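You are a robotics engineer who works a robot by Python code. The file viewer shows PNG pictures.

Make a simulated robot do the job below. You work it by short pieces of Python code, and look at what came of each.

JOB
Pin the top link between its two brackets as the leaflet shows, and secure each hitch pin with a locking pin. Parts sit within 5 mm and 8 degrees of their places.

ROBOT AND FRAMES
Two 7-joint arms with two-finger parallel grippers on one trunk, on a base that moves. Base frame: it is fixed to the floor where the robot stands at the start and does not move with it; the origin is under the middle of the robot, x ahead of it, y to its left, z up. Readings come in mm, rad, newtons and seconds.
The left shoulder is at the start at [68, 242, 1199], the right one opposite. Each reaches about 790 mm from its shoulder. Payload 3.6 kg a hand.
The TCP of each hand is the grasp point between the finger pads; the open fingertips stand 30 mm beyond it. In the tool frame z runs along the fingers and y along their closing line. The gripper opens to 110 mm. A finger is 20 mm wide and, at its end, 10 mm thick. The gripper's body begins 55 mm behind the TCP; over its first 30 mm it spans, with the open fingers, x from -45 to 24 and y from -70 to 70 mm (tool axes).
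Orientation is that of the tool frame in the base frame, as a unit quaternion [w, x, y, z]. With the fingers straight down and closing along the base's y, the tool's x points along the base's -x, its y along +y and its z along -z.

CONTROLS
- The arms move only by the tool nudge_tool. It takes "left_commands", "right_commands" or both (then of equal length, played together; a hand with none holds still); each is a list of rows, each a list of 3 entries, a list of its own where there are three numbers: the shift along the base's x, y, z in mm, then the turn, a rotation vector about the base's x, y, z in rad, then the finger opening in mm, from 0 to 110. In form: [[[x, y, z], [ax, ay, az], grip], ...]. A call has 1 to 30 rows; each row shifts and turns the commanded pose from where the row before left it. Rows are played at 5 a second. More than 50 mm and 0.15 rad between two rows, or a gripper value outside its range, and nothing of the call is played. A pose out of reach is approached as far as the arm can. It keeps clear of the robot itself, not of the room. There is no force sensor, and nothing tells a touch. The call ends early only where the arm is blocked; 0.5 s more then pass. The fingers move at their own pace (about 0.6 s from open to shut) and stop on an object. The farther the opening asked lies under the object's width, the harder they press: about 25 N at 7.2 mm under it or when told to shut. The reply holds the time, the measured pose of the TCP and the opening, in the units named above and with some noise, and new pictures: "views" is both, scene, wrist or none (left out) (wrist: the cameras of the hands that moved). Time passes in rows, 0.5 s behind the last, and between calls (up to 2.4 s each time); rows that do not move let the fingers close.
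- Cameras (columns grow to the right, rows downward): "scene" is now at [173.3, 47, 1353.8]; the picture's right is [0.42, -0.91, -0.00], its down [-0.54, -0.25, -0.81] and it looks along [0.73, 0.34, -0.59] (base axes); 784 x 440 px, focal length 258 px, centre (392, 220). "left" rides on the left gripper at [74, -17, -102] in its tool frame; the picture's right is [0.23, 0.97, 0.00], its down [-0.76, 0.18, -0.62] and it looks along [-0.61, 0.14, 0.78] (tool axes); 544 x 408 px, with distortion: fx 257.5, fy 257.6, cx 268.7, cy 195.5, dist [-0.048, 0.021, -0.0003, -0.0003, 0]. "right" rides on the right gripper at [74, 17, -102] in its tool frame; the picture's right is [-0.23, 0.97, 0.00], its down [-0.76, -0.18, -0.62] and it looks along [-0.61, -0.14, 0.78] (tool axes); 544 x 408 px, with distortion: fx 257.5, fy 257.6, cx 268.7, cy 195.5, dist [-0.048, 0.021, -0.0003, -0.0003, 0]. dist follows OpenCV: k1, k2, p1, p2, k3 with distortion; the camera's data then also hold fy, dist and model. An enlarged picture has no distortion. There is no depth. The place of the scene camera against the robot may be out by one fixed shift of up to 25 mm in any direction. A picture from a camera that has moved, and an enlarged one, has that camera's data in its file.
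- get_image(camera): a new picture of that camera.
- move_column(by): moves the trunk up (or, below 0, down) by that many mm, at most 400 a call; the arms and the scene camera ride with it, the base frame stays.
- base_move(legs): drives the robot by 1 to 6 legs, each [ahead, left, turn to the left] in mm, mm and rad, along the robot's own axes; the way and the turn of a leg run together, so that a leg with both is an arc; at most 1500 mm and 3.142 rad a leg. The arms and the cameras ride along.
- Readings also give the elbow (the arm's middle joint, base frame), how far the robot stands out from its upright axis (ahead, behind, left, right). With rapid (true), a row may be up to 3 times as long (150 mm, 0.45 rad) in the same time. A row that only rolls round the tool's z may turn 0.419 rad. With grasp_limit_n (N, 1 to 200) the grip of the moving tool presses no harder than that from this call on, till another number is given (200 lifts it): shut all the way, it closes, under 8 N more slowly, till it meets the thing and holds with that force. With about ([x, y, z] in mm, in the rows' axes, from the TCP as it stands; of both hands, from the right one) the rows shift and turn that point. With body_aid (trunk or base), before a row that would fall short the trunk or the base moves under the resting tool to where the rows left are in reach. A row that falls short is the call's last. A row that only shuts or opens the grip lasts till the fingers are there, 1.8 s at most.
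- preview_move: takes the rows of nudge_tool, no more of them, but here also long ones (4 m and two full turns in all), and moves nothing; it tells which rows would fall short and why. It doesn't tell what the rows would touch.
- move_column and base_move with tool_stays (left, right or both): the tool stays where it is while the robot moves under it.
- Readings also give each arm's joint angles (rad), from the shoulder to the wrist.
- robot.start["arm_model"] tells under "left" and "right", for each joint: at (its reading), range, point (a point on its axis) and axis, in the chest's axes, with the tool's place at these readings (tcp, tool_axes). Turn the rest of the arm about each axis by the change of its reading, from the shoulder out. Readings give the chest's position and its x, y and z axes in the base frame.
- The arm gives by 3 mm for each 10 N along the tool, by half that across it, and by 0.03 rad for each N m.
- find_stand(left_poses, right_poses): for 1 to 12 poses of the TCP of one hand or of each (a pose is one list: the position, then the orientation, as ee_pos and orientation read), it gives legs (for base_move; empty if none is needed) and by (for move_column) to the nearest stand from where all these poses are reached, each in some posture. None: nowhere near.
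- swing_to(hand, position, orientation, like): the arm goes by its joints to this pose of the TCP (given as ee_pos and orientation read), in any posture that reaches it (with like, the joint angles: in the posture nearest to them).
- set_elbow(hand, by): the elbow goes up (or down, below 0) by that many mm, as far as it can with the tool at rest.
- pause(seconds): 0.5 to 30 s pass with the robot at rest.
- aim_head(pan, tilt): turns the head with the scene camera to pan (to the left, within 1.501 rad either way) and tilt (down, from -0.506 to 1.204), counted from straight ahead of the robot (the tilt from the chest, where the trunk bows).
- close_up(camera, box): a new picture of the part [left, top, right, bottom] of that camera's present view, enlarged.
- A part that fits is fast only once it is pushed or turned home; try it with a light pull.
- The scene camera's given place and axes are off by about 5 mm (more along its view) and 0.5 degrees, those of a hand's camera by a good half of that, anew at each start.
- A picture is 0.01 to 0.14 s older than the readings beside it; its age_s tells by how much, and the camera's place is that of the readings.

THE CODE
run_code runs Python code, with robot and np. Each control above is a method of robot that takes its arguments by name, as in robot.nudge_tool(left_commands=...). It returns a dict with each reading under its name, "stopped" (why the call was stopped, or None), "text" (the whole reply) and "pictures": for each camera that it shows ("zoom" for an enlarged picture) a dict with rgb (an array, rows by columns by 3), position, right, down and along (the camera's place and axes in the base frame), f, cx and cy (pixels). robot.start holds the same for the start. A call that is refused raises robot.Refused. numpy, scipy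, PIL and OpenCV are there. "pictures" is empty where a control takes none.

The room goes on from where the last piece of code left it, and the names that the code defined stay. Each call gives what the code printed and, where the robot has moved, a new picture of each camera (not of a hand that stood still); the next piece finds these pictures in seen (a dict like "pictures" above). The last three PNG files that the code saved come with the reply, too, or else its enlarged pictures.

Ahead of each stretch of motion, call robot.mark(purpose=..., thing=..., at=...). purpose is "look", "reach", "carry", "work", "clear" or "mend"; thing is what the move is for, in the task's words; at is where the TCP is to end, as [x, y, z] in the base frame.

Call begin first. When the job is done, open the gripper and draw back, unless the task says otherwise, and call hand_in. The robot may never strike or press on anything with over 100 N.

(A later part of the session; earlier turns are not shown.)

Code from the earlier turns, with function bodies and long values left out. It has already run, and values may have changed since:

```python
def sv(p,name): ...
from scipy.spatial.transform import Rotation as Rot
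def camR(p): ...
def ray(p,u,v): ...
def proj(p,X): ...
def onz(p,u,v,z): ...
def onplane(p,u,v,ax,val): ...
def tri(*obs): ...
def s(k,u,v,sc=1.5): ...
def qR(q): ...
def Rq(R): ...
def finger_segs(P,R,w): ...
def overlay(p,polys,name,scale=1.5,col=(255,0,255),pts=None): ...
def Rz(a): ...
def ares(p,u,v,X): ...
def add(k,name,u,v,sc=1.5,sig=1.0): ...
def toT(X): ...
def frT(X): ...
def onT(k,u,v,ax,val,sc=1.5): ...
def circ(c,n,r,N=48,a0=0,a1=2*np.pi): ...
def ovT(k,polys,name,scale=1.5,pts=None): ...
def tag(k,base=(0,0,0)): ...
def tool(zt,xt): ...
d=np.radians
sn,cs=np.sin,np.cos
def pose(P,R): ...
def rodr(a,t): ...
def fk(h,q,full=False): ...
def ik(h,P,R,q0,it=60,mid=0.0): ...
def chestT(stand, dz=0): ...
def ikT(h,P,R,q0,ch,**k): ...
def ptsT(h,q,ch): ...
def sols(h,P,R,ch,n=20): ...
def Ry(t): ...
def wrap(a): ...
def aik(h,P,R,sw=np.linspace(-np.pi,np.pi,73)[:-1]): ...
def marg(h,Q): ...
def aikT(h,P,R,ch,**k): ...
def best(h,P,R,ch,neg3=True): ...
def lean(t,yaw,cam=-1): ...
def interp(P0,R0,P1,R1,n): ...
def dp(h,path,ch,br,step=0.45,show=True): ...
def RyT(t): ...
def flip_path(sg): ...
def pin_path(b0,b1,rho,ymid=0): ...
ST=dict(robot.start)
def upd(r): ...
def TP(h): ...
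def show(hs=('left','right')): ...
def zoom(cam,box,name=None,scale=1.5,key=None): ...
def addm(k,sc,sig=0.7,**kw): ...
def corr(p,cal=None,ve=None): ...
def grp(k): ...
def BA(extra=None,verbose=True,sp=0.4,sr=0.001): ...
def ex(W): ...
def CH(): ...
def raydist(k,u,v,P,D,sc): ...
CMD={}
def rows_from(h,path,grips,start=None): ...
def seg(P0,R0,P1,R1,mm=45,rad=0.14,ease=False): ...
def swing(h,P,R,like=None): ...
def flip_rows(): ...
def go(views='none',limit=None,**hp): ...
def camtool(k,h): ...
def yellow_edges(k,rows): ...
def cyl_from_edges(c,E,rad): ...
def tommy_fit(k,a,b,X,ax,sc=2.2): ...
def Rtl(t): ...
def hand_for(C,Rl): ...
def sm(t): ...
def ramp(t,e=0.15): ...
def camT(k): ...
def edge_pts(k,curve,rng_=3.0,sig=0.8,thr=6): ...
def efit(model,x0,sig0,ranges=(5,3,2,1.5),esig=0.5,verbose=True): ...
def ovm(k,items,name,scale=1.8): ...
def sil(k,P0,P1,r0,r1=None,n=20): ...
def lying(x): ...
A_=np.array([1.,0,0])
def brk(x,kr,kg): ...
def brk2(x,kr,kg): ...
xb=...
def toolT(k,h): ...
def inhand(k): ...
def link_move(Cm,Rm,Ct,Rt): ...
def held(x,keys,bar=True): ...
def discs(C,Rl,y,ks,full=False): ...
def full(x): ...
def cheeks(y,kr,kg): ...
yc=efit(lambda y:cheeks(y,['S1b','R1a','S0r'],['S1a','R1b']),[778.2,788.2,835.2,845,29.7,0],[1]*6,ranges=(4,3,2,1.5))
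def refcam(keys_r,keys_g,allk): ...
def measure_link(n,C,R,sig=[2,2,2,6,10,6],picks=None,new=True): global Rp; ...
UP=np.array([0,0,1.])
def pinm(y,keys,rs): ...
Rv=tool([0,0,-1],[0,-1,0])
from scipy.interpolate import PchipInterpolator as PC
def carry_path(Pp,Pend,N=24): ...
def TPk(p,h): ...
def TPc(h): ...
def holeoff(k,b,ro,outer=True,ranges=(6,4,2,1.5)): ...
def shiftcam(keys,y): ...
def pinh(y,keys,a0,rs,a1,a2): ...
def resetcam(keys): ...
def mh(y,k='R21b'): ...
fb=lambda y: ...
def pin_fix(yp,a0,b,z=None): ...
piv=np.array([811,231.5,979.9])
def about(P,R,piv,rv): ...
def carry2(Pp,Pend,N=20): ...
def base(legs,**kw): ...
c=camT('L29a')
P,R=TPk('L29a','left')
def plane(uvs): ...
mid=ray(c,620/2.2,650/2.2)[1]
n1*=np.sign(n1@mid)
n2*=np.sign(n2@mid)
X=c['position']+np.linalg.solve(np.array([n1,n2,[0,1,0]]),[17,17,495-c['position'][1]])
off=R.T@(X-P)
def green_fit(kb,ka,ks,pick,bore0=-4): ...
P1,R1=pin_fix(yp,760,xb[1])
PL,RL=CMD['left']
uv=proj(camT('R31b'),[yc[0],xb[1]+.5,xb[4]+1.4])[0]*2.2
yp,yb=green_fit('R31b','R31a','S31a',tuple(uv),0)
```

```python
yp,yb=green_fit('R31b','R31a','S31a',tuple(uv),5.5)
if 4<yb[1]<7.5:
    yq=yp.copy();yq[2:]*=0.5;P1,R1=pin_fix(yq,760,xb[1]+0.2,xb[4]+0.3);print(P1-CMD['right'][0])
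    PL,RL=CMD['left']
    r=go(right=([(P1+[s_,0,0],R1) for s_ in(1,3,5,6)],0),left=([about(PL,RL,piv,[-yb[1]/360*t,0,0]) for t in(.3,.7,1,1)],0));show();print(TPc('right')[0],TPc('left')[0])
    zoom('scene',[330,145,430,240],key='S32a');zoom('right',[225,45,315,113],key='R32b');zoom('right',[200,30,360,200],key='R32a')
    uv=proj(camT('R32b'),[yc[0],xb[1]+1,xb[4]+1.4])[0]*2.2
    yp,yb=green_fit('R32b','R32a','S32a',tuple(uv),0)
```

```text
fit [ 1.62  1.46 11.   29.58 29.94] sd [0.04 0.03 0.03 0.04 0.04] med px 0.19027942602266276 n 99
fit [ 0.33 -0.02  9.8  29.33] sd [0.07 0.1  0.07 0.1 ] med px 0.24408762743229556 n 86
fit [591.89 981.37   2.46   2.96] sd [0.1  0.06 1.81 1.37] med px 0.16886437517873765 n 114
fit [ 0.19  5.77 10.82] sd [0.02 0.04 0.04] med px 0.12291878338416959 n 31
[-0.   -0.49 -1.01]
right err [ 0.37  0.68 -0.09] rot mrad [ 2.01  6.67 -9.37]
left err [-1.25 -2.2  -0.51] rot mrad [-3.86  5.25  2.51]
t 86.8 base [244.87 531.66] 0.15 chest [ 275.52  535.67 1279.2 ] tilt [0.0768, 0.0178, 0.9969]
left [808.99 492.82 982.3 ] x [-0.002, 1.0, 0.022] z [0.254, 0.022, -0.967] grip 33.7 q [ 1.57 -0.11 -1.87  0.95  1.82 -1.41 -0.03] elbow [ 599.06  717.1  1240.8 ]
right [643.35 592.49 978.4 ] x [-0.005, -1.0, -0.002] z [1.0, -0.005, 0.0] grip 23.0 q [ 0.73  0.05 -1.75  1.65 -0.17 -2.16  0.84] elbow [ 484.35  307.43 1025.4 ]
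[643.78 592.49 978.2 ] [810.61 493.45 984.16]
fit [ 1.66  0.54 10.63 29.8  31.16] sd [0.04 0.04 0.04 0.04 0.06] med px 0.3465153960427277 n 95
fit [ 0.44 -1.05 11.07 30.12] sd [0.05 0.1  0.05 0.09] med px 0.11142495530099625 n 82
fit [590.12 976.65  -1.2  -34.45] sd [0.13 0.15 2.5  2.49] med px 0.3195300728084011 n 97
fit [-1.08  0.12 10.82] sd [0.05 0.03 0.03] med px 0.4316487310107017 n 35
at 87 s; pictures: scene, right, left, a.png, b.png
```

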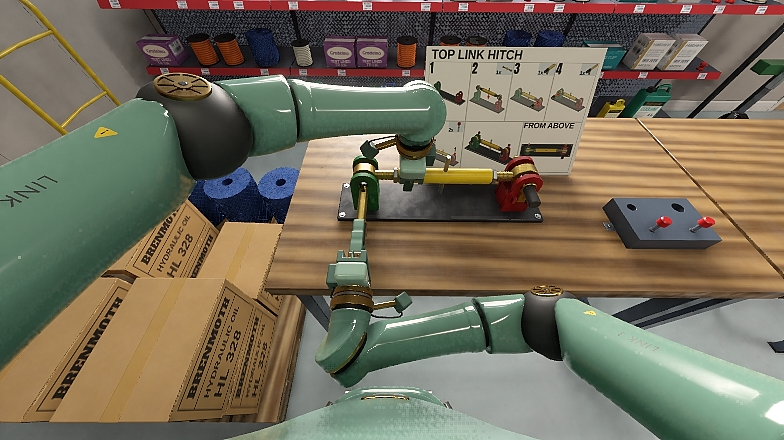

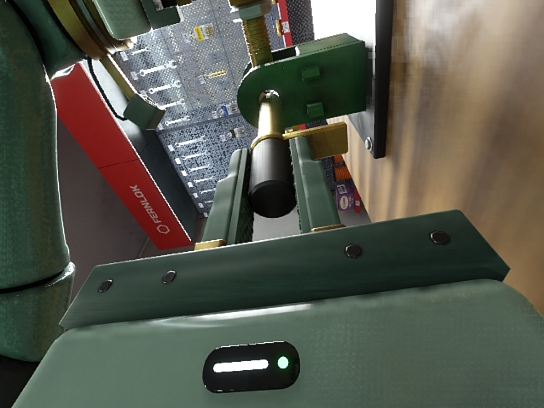

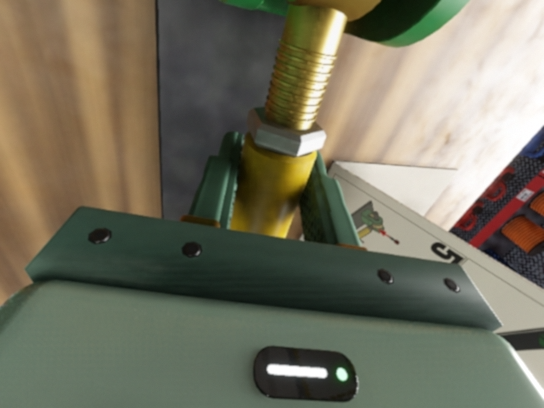

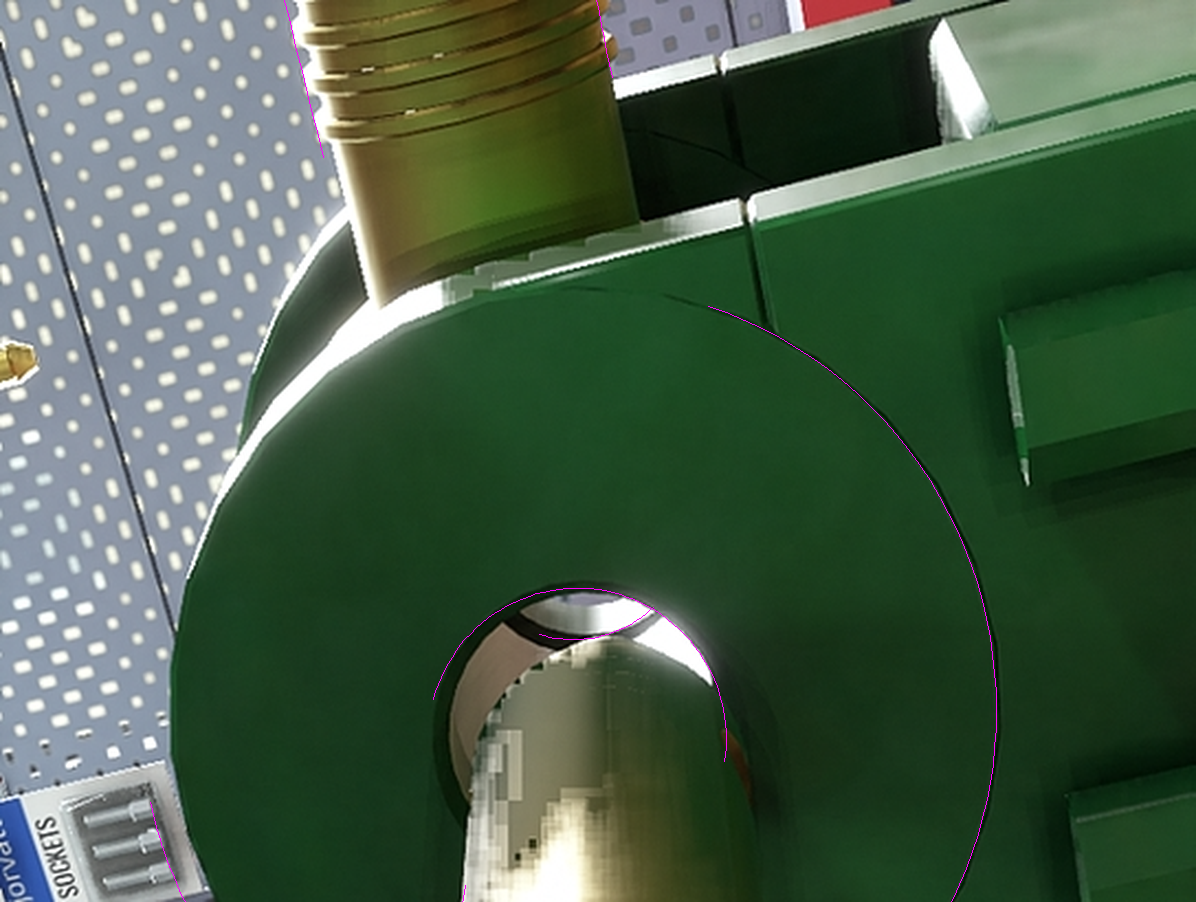

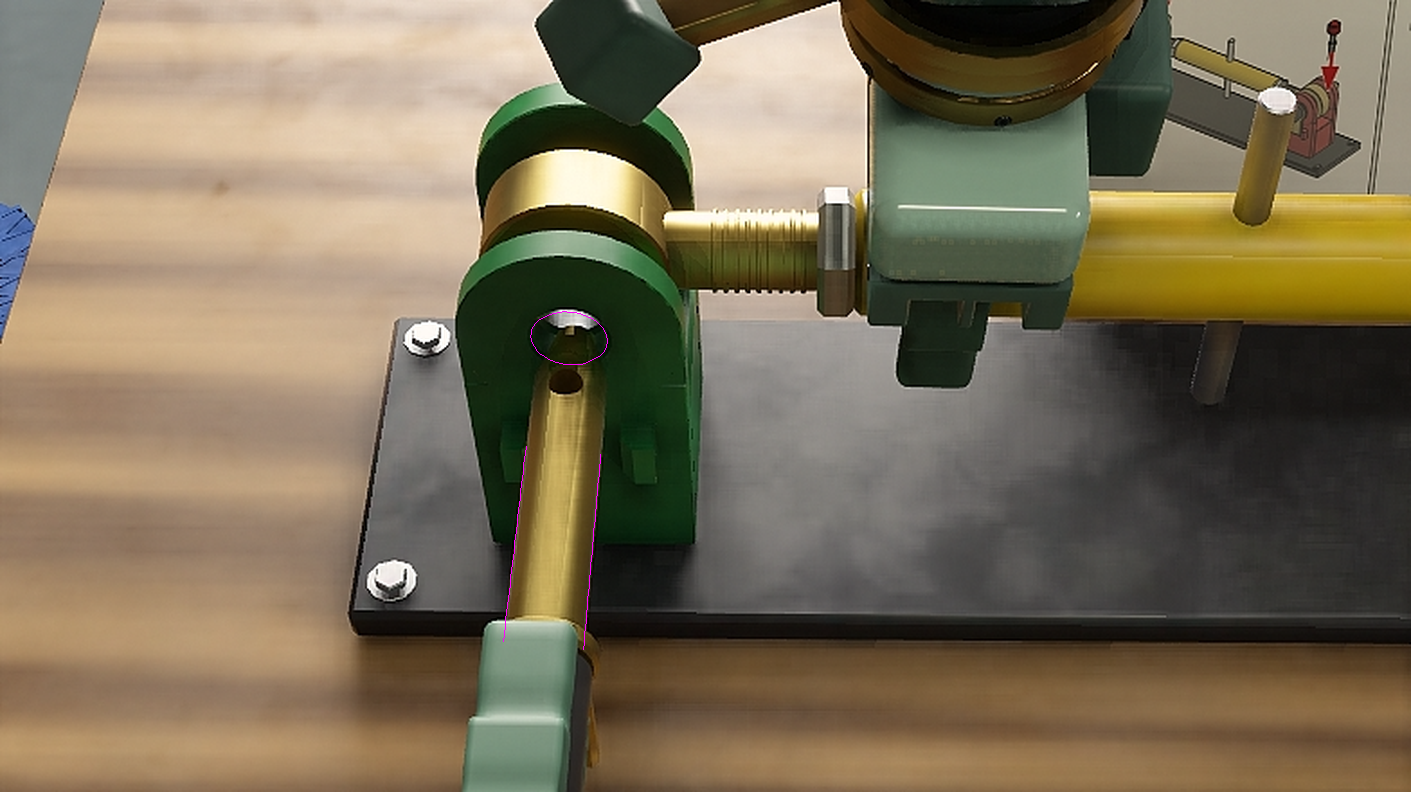

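```python
P1,R1=CMD['right'];P1=P1+[0,0.3,1.7]
robot.mark(purpose='work',thing='thin hitch pin',at=frT([741,591,981]).tolist())
r=go(right=([(P1+[s_,0,0],R1) for s_ in(2,6,12,19,26,31)],0));show();print(TPc('right')[0],TPc('left')[0])
zoom('scene',[330,145,430,240],'b.png',1.8,key='S33a');zoom('right',[200,50,360,200],'a.png',2.2,key='R33a');
```

```text
right err [0.26 0.95 0.81] rot mrad [-0.01  6.88 -1.2 ]
t 88.3 base [244.87 531.66] 0.15 chest [ 275.52  535.67 1279.3 ] tilt [0.0767, 0.0178, 0.9969]
left [809.01 492.91 982.4 ] x [-0.002, 1.0, 0.022] z [0.254, 0.022, -0.967] grip 33.7 q [ 1.57 -0.11 -1.87  0.95  1.82 -1.41 -0.03] elbow [ 599.06  717.1  1240.8 ]
right [674.25 593.06 981.  ] x [0.003, -1.0, 0.0] z [1.0, 0.003, 0.0] grip 23.0 q [ 0.81  0.05 -1.75  1.6  -0.12 -2.09  0.85] elbow [ 500.7   310.79 1039.7 ]
[672.96 592.07 981.14] [810.71 493.55 984.24]
at 88 s; pictures: scene, right, b.png, a.png
```

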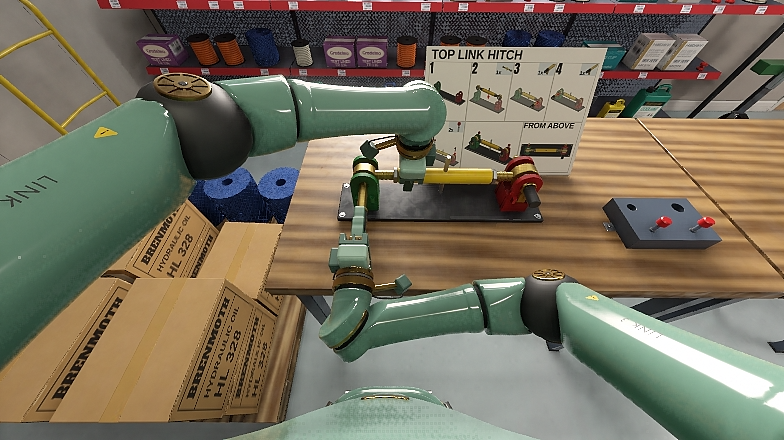

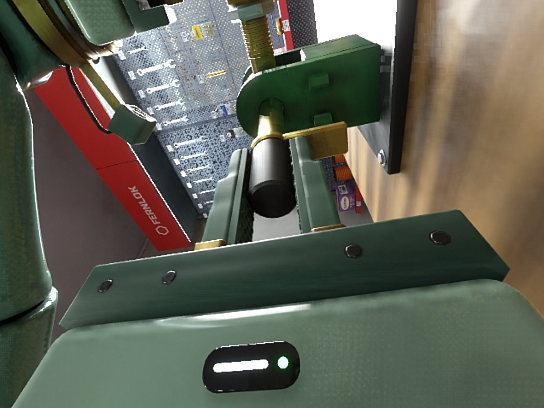

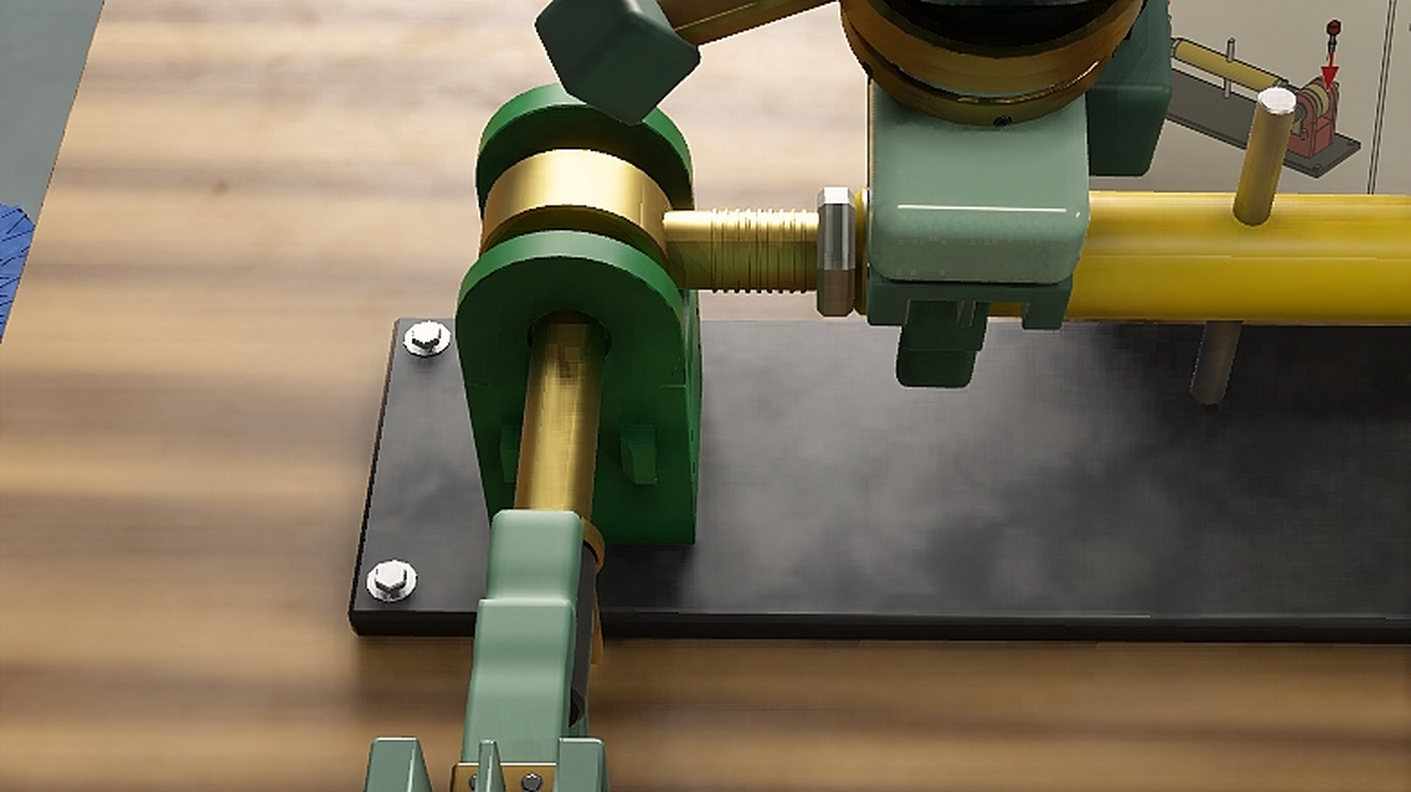

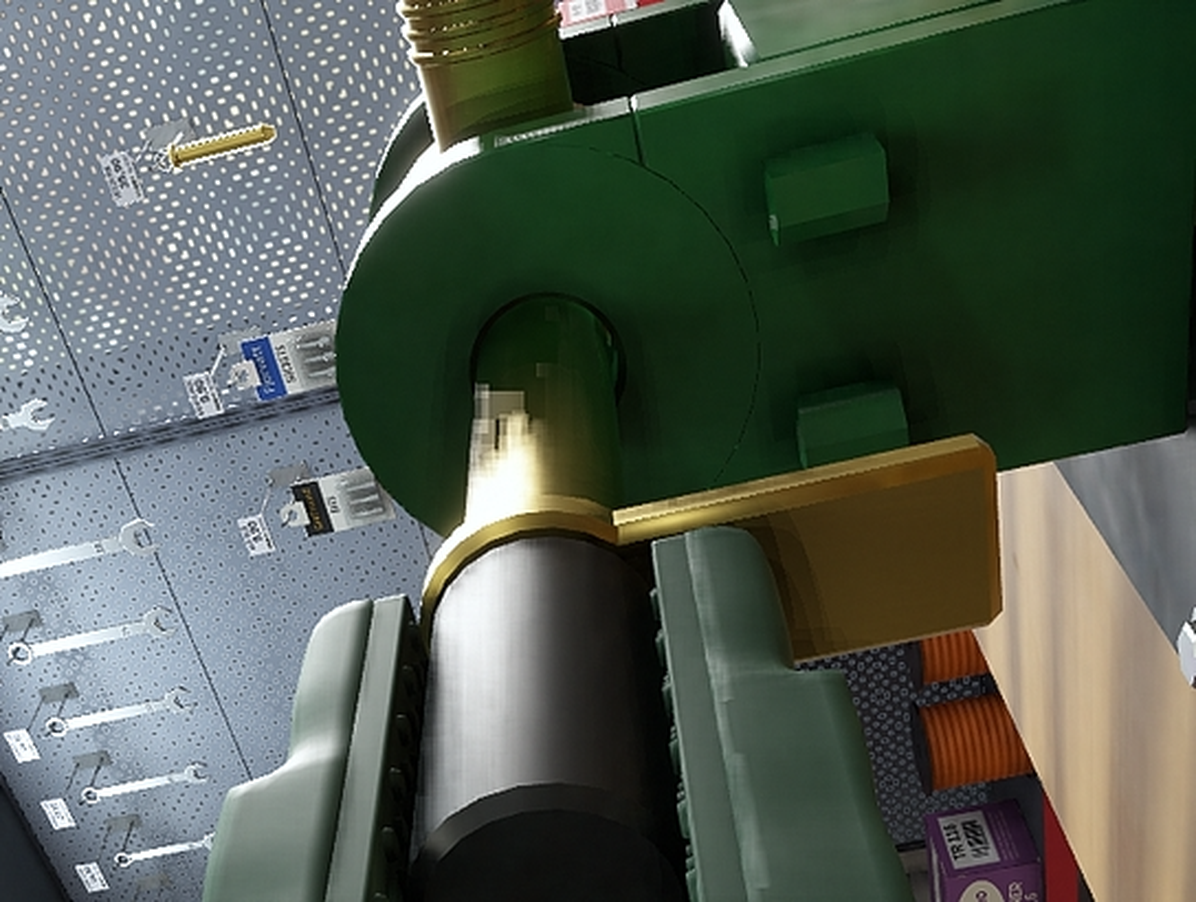

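```python
P1,R1=CMD['right']
r=go(right=([(P1+[s_,0,0],R1) for s_ in (6,15,24,33,42,50,55)],0));e=TPc('right')[0]-CMD['right'][0];print(e)
if abs(e[0])<2.5 and not r['stopped']:
    P1,R1=CMD['right']
    r=go(right=([(P1+[s_,0,0],R1) for s_ in (4,8,11,13,14.5)],0))
show();print(CMD['right'][0],TPc('right')[0],TPc('left')[0])
zoom('scene',[330,135,430,230],'b.png',1.8,key='S34a');zoom('right',[200,50,380,200],'a.png',2.2,key='R34a');
```

```text
right err [-0.39 -0.42  0.71] rot mrad [-0.23  4.9  -1.42]
[-0.75  0.54  1.75]
right err [-3.83  0.45 -0.09] rot mrad [-2.43  3.13 -1.43]
t 91.1 base [244.75 531.59] 0.15 chest [ 274.66  535.46 1279.7 ] tilt [0.0759, 0.0174, 0.997]
left [808.48 492.83 982.7 ] x [-0.003, 1.0, 0.025] z [0.254, 0.025, -0.967] grip 33.7 q [ 1.56 -0.11 -1.87  0.94  1.82 -1.41 -0.03] elbow [ 596.05  716.96 1242.2 ]
right [739.66 592.55 980.1 ] x [0.003, -1.0, 0.002] z [1.0, 0.003, 0.004] grip 23.0 q [ 0.93  0.02 -1.76  1.42 -0.09 -1.9   0.86] elbow [ 524.73  318.15 1068.9 ]
[743.49 592.11 980.19] [739.83 591.82 981.79] [810.68 494.16 983.7 ]
at 91 s; pictures: scene, right, b.png, a.png
```

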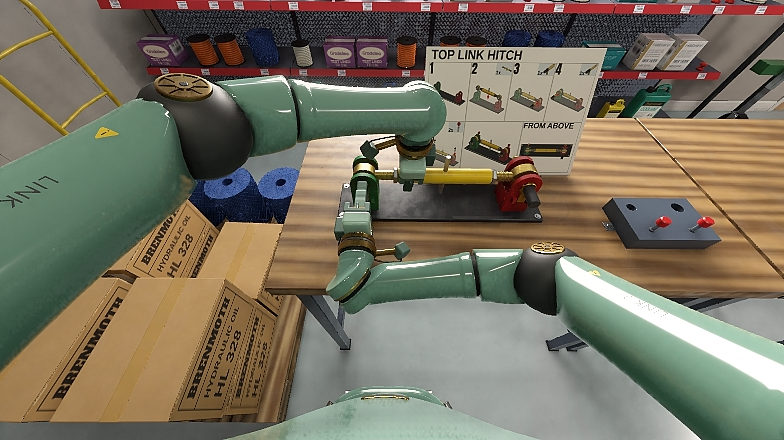

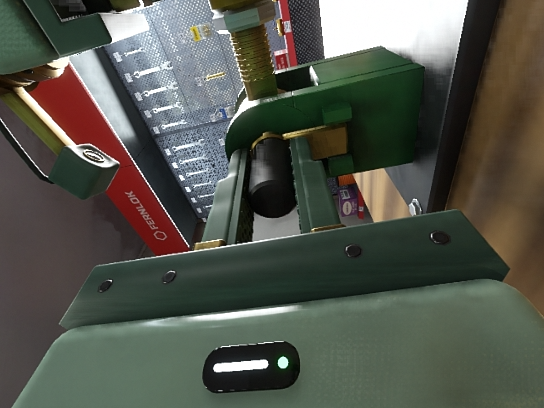

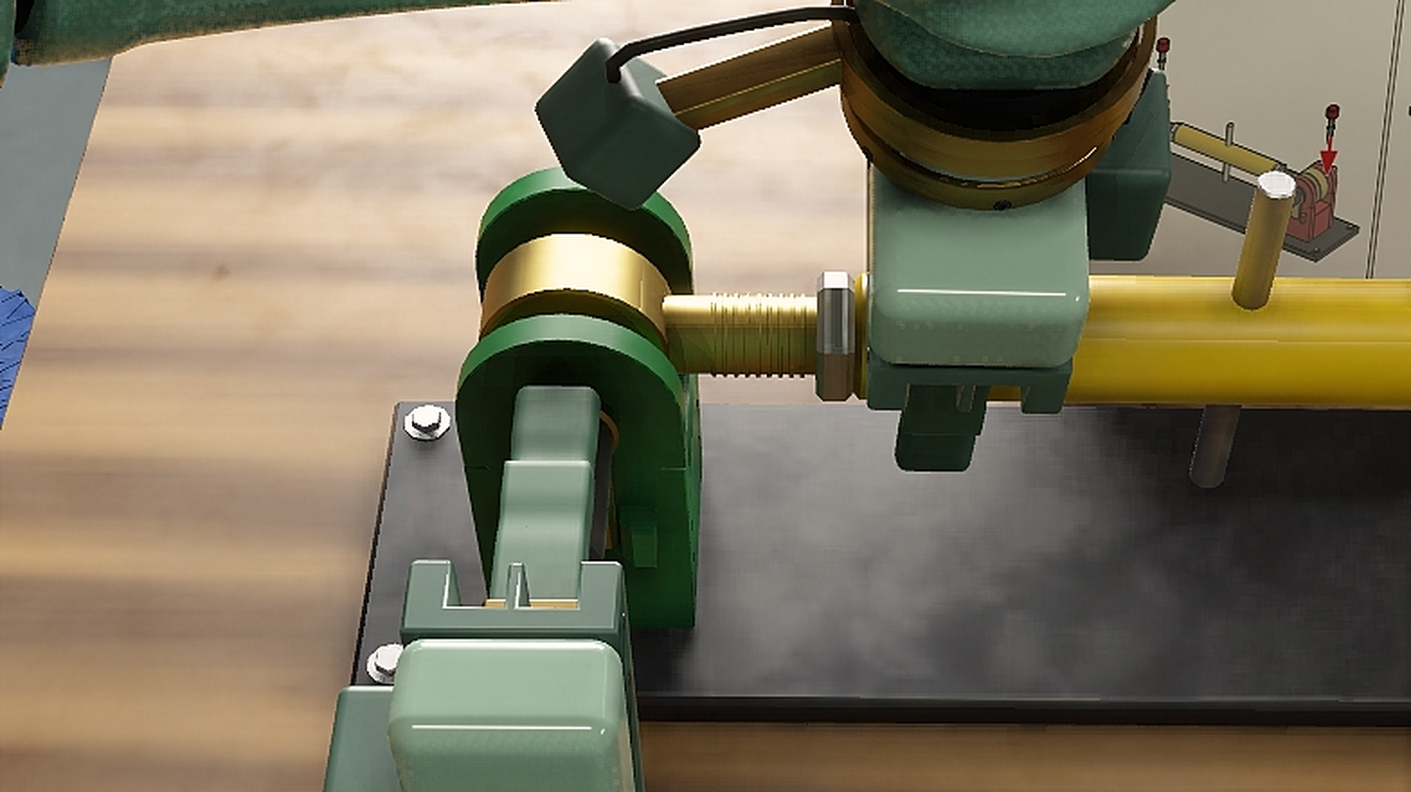

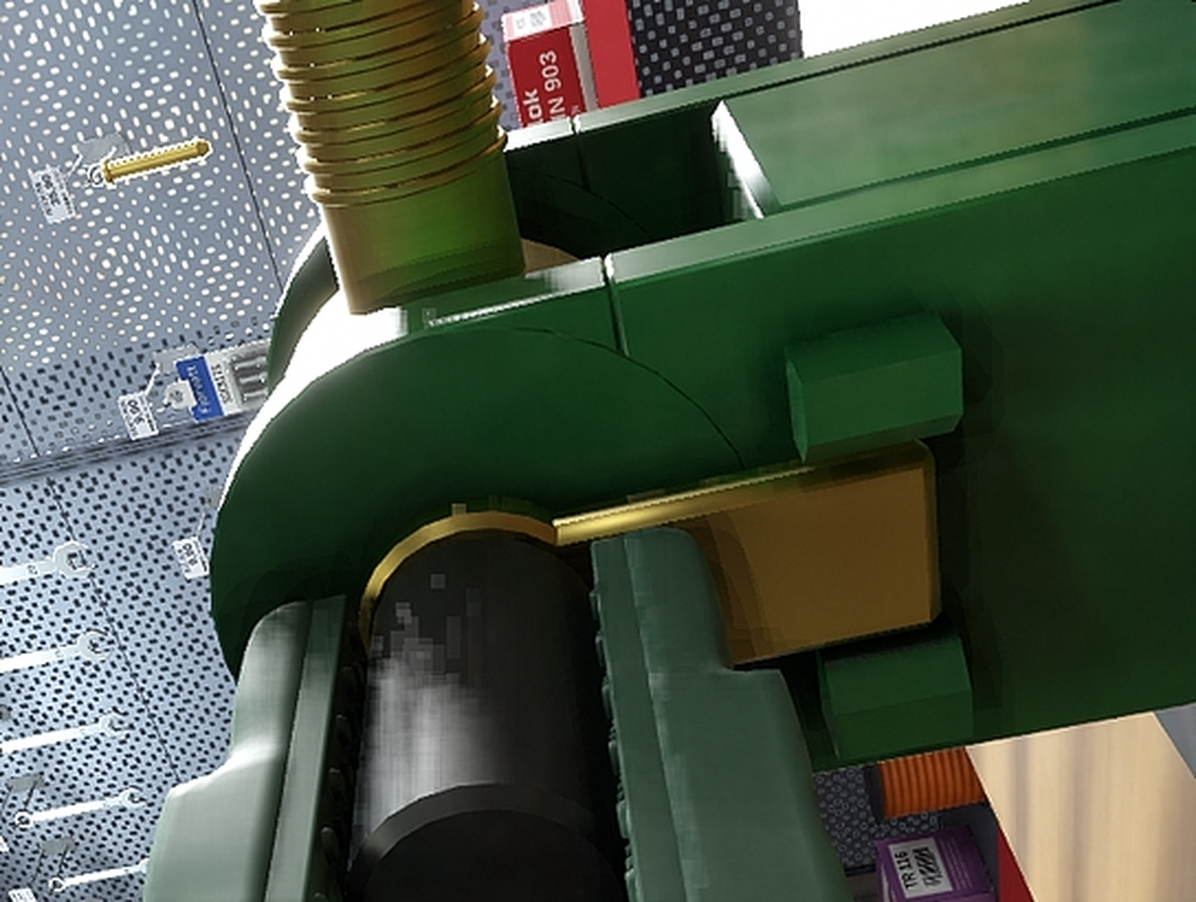

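```python
def lockm(y,keys):
    it=[];T=y[:3]
    for k in keys: it+=[(k,circ(T,UP,y[3]))]+sil(k,T-4*UP,T-12*UP,y[4],n=8)
    return it
yk1=efit(lambda y:lockm(y,['S1c','R1c','R26a','S27a']),[706.5,-48.2,958.9,8.2,10],[1,1,1,.5,.5]);yk2=efit(lambda y:lockm(y,['S1c','R1c','R18a','R20a','S27a']),[706.8,-137.9,958.9,8.2,10],[1,1,1,.5,.5])
print('stem',[raydist('S1c',u,v,yk1[:3],UP,1.8) for u,v in((558,562),(586,586))],'collar',[raydist('S1c',u,v,yk1[:3],UP,1.8) for u,v in((524,581),(574,610))])
print('knob bottom',onT('S1c',625,572,0,yk1[0]-8.5,1.8),'cross hole red',onT('L26a',853,843,2,992,2.2))
for yw,da in((0,0),(12,0),(16,0),(20,0),(15,20)):
    ch=(np.array([245+da,532,0])+Rz(d(yw))@np.array([30,3,1280.]),Rz(d(yw))@CH()[1]);o=[]
    for P in([706.5,-48,974],[706.8,-138,974],[706.8,-138,1020],[851,231.5,1047],[851,231.5,1095],[851,591,1044],[851,591,1092]):
        Q,E,Ew=aikT('right',P,Rv,ch);k=(Q[:,5]<0)&(Q[:,2]<-.8)&(Q[:,2]>-2.2) if len(Q) else []
        o.append((round(Q[k][0,3],2),round(marg('right',Q[k]).max(),2)) if len(Q) and k.any() else None)
    print(yw,da,[(float(a[0]),float(a[1])) if a else None for a in o])
print(robot.find_stand(right_poses=[pose(P,Rv) for P in([706.5,-48,974],[706.8,-138,974],[851,231.5,1047],[851,591,1044],[851,591,1092])])['text'])
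```

```text
fit [707.02 -48.24 959.23   7.96   9.82] sd [0.03 0.06 0.06 0.03 0.04] med px 0.10346813965182618 n 218
fit [ 707.2  -137.99  959.28    8.05    9.94] sd [0.03 0.04 0.04 0.03 0.03] med px 0.32133237361817407 n 289
stem [np.float64(-3.831597996830332), np.float64(4.207167926425928)] collar [np.float64(-5.820350662652933), np.float64(6.427798936379932)]
knob bottom [698.52 -49.27 942.57] cross hole red [855.44 232.49 992.  ]
0 0 [(1.07, 1.01), None, (0.39, 0.36), (0.95, 0.88), (0.96, 0.76), None, None]
12 0 [(1.25, 0.76), (0.65, 0.62), (0.75, 0.71), (1.29, 0.83), (1.3, 0.72), (0.73, 0.46), (0.75, 0.47)]
16 0 [(1.28, 0.72), (0.7, 0.61), (0.79, 0.09), (1.38, 0.83), (1.39, 0.71), (0.91, 0.61), (0.93, 0.62)]
20 0 [(1.3, 0.73), (0.73, 0.4), (0.81, 0.57), (1.45, 0.82), (1.46, 0.7), (1.06, 0.75), (1.07, 0.75)]
15 20 [(1.36, 0.75), (0.83, -0.15), (0.91, 0.59), (1.47, 0.81), (1.48, 0.69), (1.03, 0.63), (1.04, 0.64)]
legs: [[75.0, -75.0, 0.0], [0.0, 0.0, 0.524]]
by: 0.0
at 91 s; pictures: scene
```

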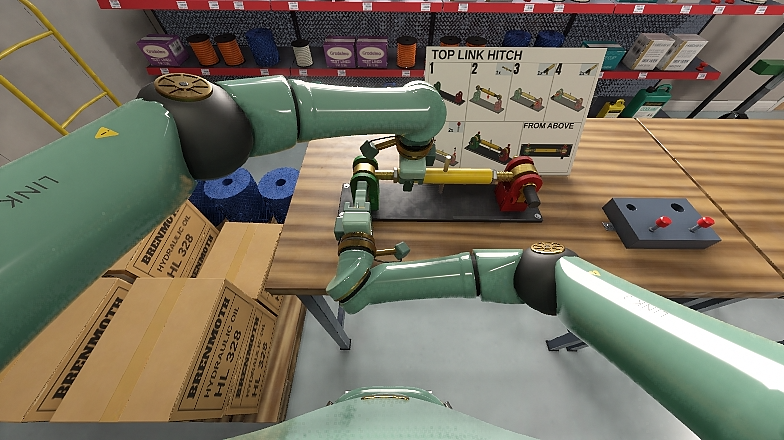

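```python
P0,R0=CMD['right'];PL,RL=CMD['left']
N=19
f=PC([0,.1,.2,.45,.75,1],np.array([P0-[3,0,0],P0+[-35,0,0],P0+[-62,-6,3],[668,505,1020],[680,370,1070],[700,260,1080]]))
rv=Rot.from_matrix(Rv@R0.T).as_rotvec()
rp=[(f(i/N),Rot.from_rotvec(rv*ramp((i/N-0.22)/0.78,0.12)).as_matrix()@R0) for i in range(1,N+1)]
g=PC([0,.28,.55,1],np.array([PL,PL-70*RL[:,2],[782,530,1120],[785,630,1150]]))
lp=[(g(ramp(i/13,0.15)),RL) for i in range(1,N+1)]
rw=rows_from('right',rp,[40]*N);print(max(np.linalg.norm(x[0]) for x in rw),max(np.linalg.norm(x[1]) for x in rw))
t=robot.preview_move(right_commands=rw,left_commands=rows_from('left',lp,[60]*N))['text'];print(t)
if 'every row' in t:
    robot.mark(purpose='clear',thing='thin hitch pin',at=frT(rp[3][0]).tolist())
    go(right=([(P0-[3,0,0],R0)]*2,[0,44]),left=([(PL-[0,0,.7],RL)]*2,[0,60]))
    robot.mark(purpose='reach',thing='locking pin',at=frT([707,-48.2,974]).tolist())
    r=go(right=(rp,[44]*4+[40]*(N-4)),left=(lp,60));show()
    zoom('scene',[330,130,580,240],'a.png',1.8,key='S35a');zoom('left',[170,60,370,240],'b.png',2.2,key='L35a')
```

```text
26.873496807405793 0.120973311558489
every row is in reach
right err [-0.07 -0.75  1.91] rot mrad [-1.11  6.   -2.31]
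left err [-1.76 -2.18 -0.01] rot mrad [-4.16  6.97 -4.76]
right err [ 1.4  -1.06  1.6 ] rot mrad [-1.25  1.56  1.97]
left err [-1.99 -1.46 -1.6 ] rot mrad [-1.19  6.47 -5.64]
t 96.8 base [244.87 531.66] 0.15 chest [ 274.91  536.12 1277.8 ] tilt [0.0767, 0.0178, 0.9969]
left [ 783.01  628.54 1148.4 ] x [0.006, 1.0, 0.025] z [0.253, 0.023, -0.967] grip 59.6 q [ 1.95  0.38 -1.81  1.54  2.1  -1.63  0.05] elbow [ 580.06  869.09 1362.1 ]
right [ 701.4   258.94 1081.6 ] x [0.002, -1.0, 0.001] z [-0.002, -0.001, -1.0] grip 40.1 q [ 1.12  0.85 -0.88  1.85  2.28 -2.49  0.24] elbow [ 499.71   71.26 1182.8 ]
at 97 s; pictures: scene, right, left, a.png, b.png
```

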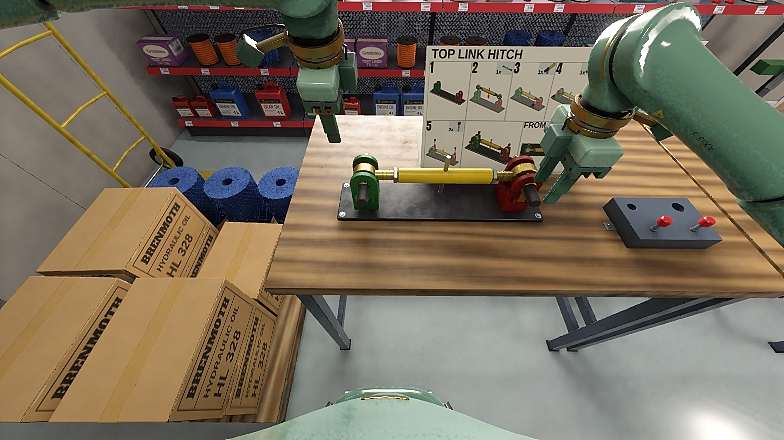

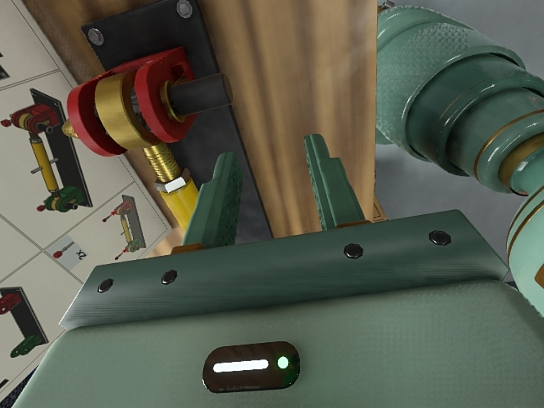

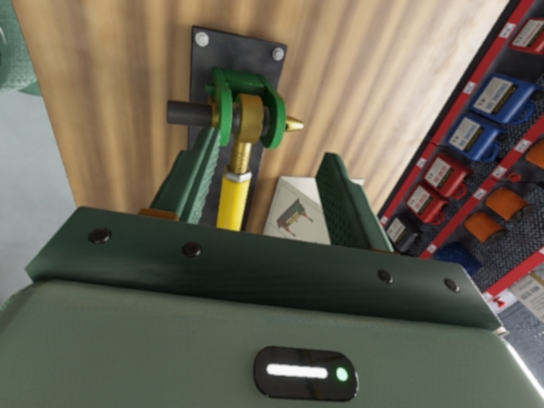

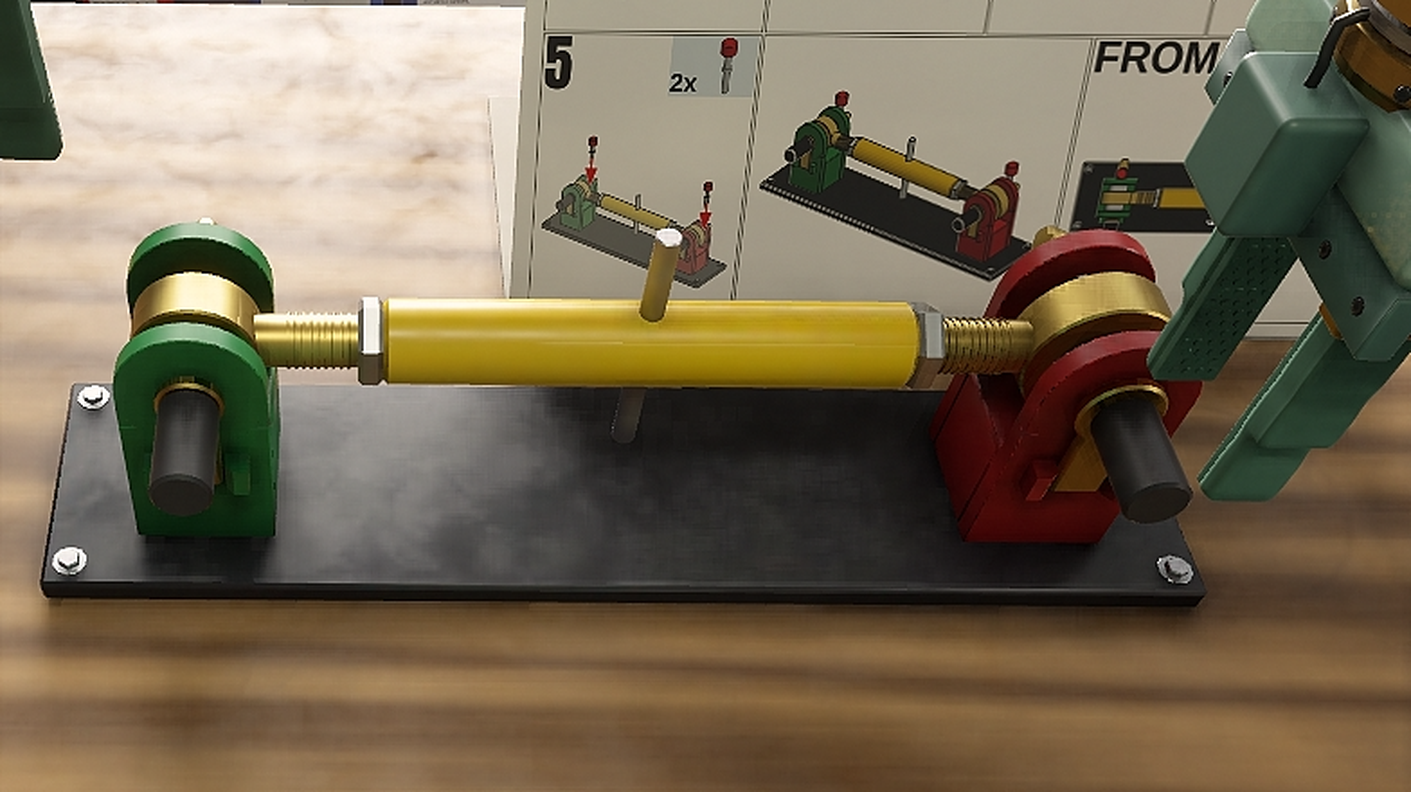

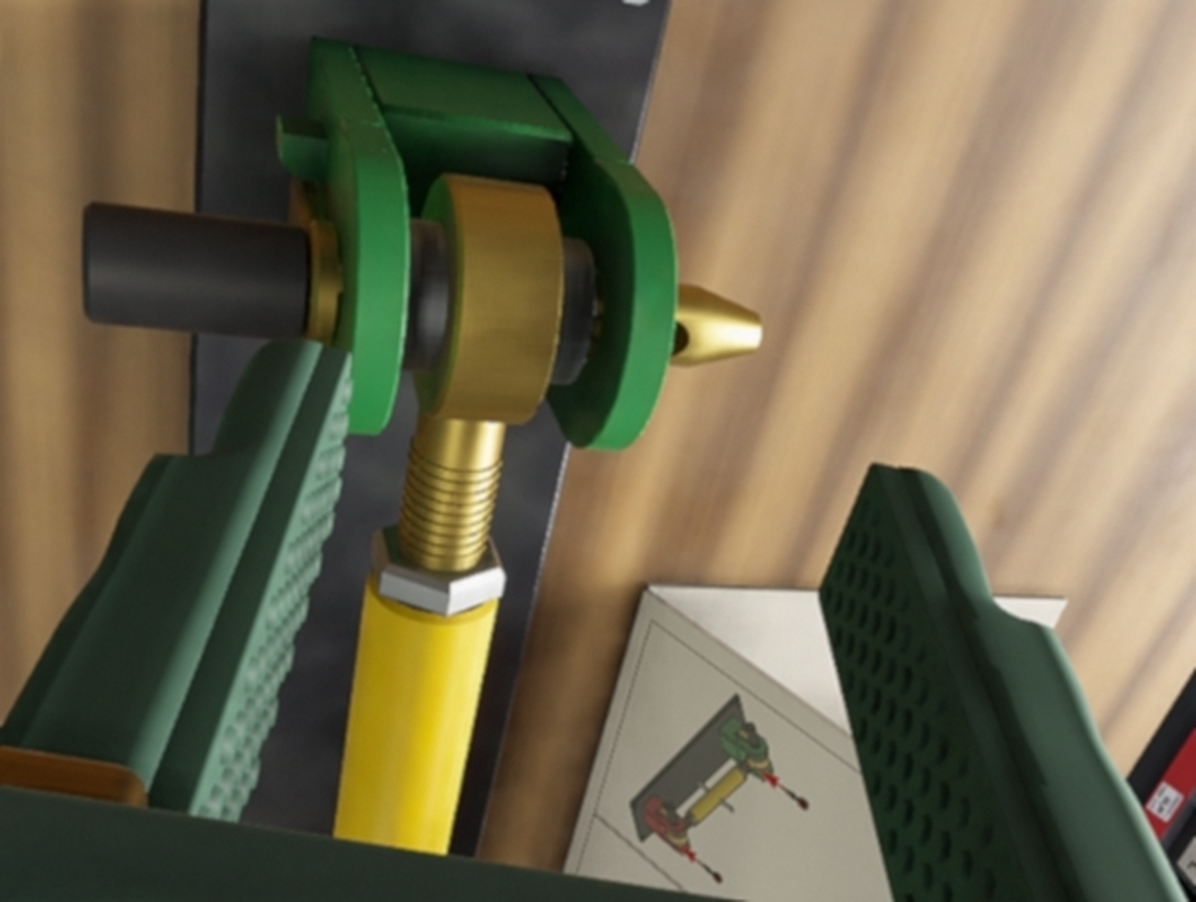

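```python
zoom('right',[50,35,240,175],'a.png',2.2,key='R35a')
th=d(18);V=np.array([[sn(th)/th,-(1-cs(th))/th],[(1-cs(th))/th,sn(th)/th]]);leg=np.linalg.solve(V,[10,-35])
r=upd(robot.base_move(legs=[[float(leg[0]),float(leg[1]),float(th)]],tool_stays='right'));show()
CMD['left']=TP('left');CMD['right']=TP('right')
Pk1=np.array([707.0,-48.2,951.3+20])
def reach_knob(Pk,N=14):
    P0,R0=CMD['right'];f=PC([0,.62,.8,1],np.array([P0,Pk+[0,12,58],Pk+[0,0,30],Pk]));rv=Rot.from_matrix(Rv@R0.T).as_rotvec()
    return [(f(ramp(i/N,0.15)),Rot.from_rotvec(rv*min(1,i/6)).as_matrix()@R0) for i in range(1,N+1)]
rp=reach_knob(Pk1,16);rw=rows_from('right',rp,[40]*len(rp));print(max(np.linalg.norm(x[0]) for x in rw))
Pk2=np.array([707.2,-138,971.3])
pv=rp[1::2]+[(np.array(P,float),Rv) for P in(Pk1+[0,0,50],[800,120,1095],[851,231.5,1095],[851,231.5,1045],[851,231.5,1095],Pk2+[0,0,60],Pk2,Pk2+[0,0,60],[780,200,1130],[851,591,1120],[851,591,1042])]
print(robot.preview_move(right_commands=rows_from('right',pv,[40]*len(pv)))['text'])
```

```text
t 100.0 base [257.99 499.56] 18.83 chest [ 283.39  509.37 1279.8 ] tilt [0.0667, 0.041, 0.9969]
left [ 736.76  757.19 1148.4 ] x [-0.309, 0.951, 0.023] z [0.233, 0.099, -0.967] grip 59.6 q [ 1.95  0.38 -1.81  1.54  2.1  -1.63  0.05] elbow [ 469.31  922.35 1358.1 ]
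right [ 702.46  261.37 1081.8 ] x [0.005, -1.0, 0.003] z [-0.0, -0.003, -1.0] grip 40.1 q [ 0.85  1.37 -0.71  2.2   2.23 -2.13  0.24] elbow [ 544.14   23.12 1236.4 ]
50.86621433142742
every row is in reach
at 100 s; pictures: scene, right, left, a.png
```

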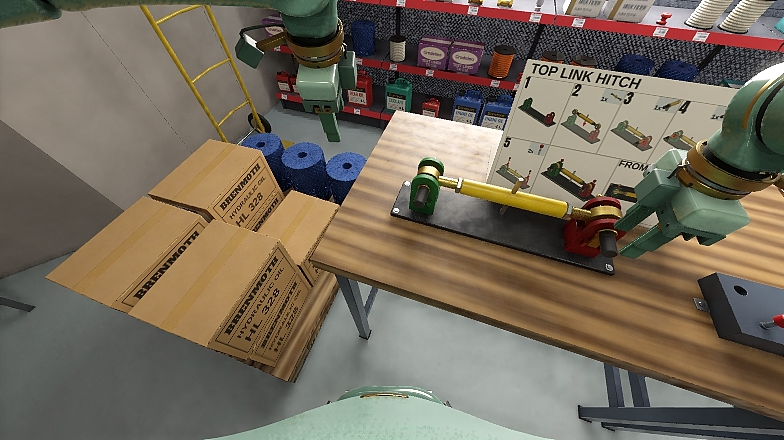

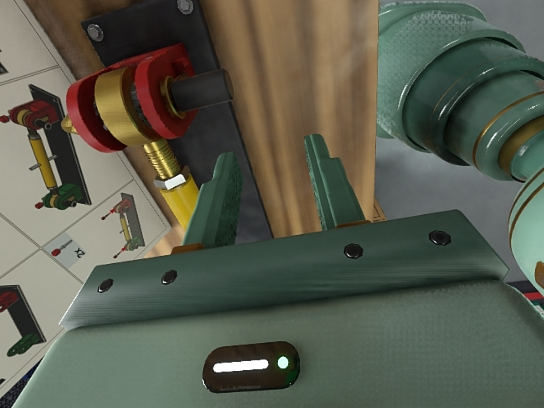

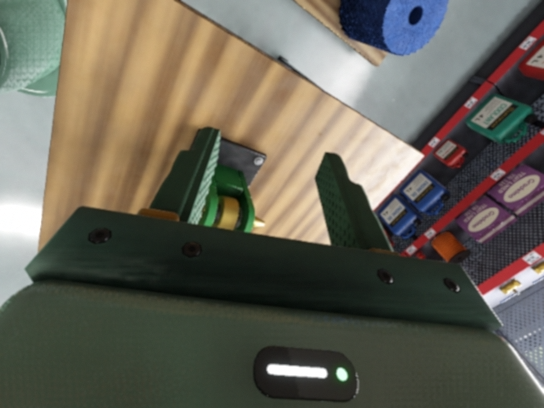

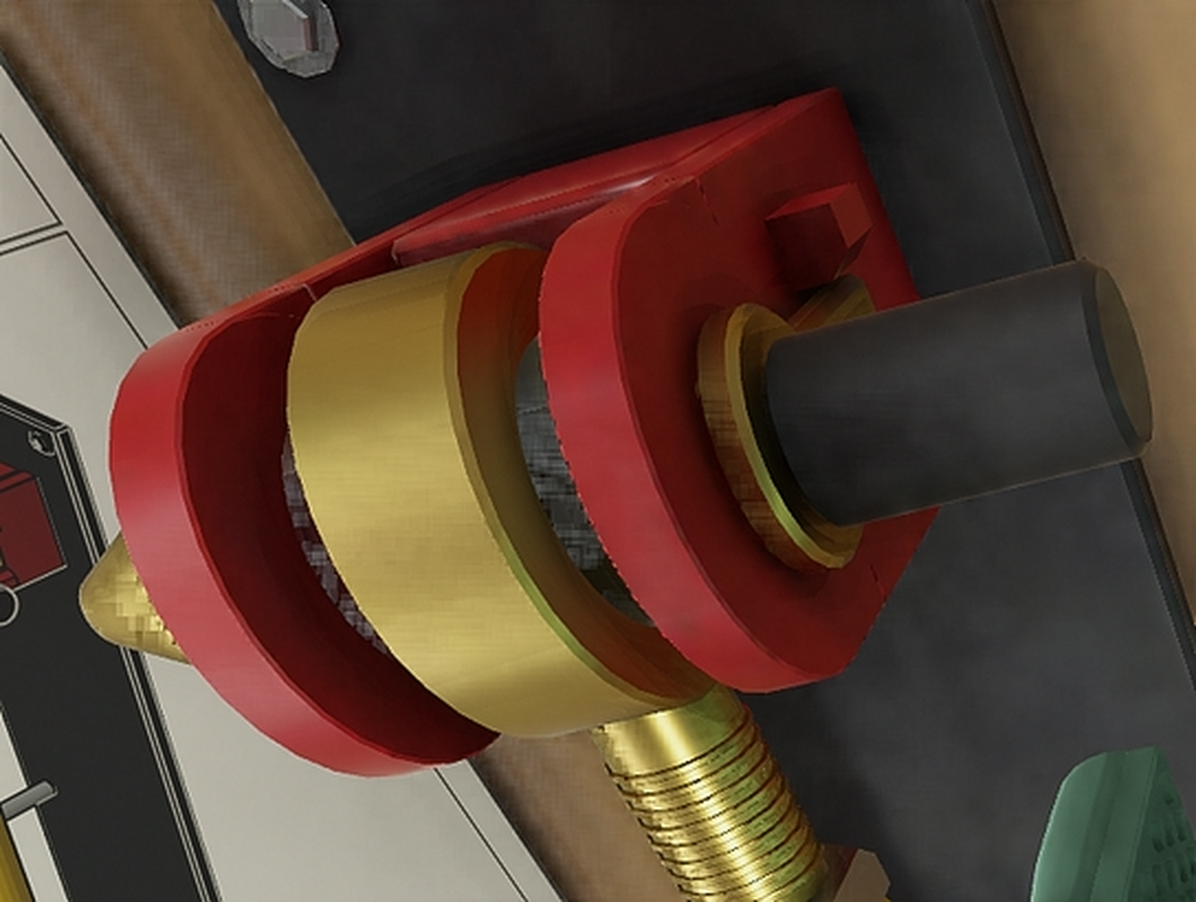

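```python
Pk1=np.array([707.0,-48.2,974.3]);Pk2=np.array([707.2,-138,974.3])
rp=reach_knob(Pk1,18)
r=go(right=(rp,40));show(['right']);print(TPc('right')[0])
zoom('right',[200,70,350,200],'a.png',2.2,key='R36a')
def knob_in_tool(k,g0):
    y=efit(lambda y:lockm(np.r_[y,8.0,9.9],[k]),g0,[2,2,.3],ranges=(12,8,4,2));P,R=TPk(k,'right');print('knob',y,'in tool',R.T@(y-P));ovm(k,lockm(np.r_[y,8,9.9],[k]),'a.png',2.2);return y,P
y,P=knob_in_tool('R36a',yk1[:3])
```

```text
right err [-0.37  0.67  1.  ] rot mrad [-2.5   3.13  4.78]
t 103.8 base [257.89 499.58] 18.83 chest [ 284.49  509.23 1276.5 ] tilt [0.068, 0.0412, 0.9968]
right [706.63 -47.53 975.3 ] x [0.005, -1.0, 0.002] z [-0.003, -0.003, -1.0] grip 40.1 q [ 0.77  1.79 -1.28  1.49  2.15 -1.19 -1.26] elbow [ 459.11  -15.81 1310.6 ]
[707.89 -48.08 975.63]
fit [708.5  -47.6  960.23] sd [0.04 0.17 0.3 ] med px 0.18722294797388772 n 55
knob [708.5  -47.6  960.23] in tool [-0.53 -0.69 15.4 ]
at 104 s; pictures: scene, right, a.png
```

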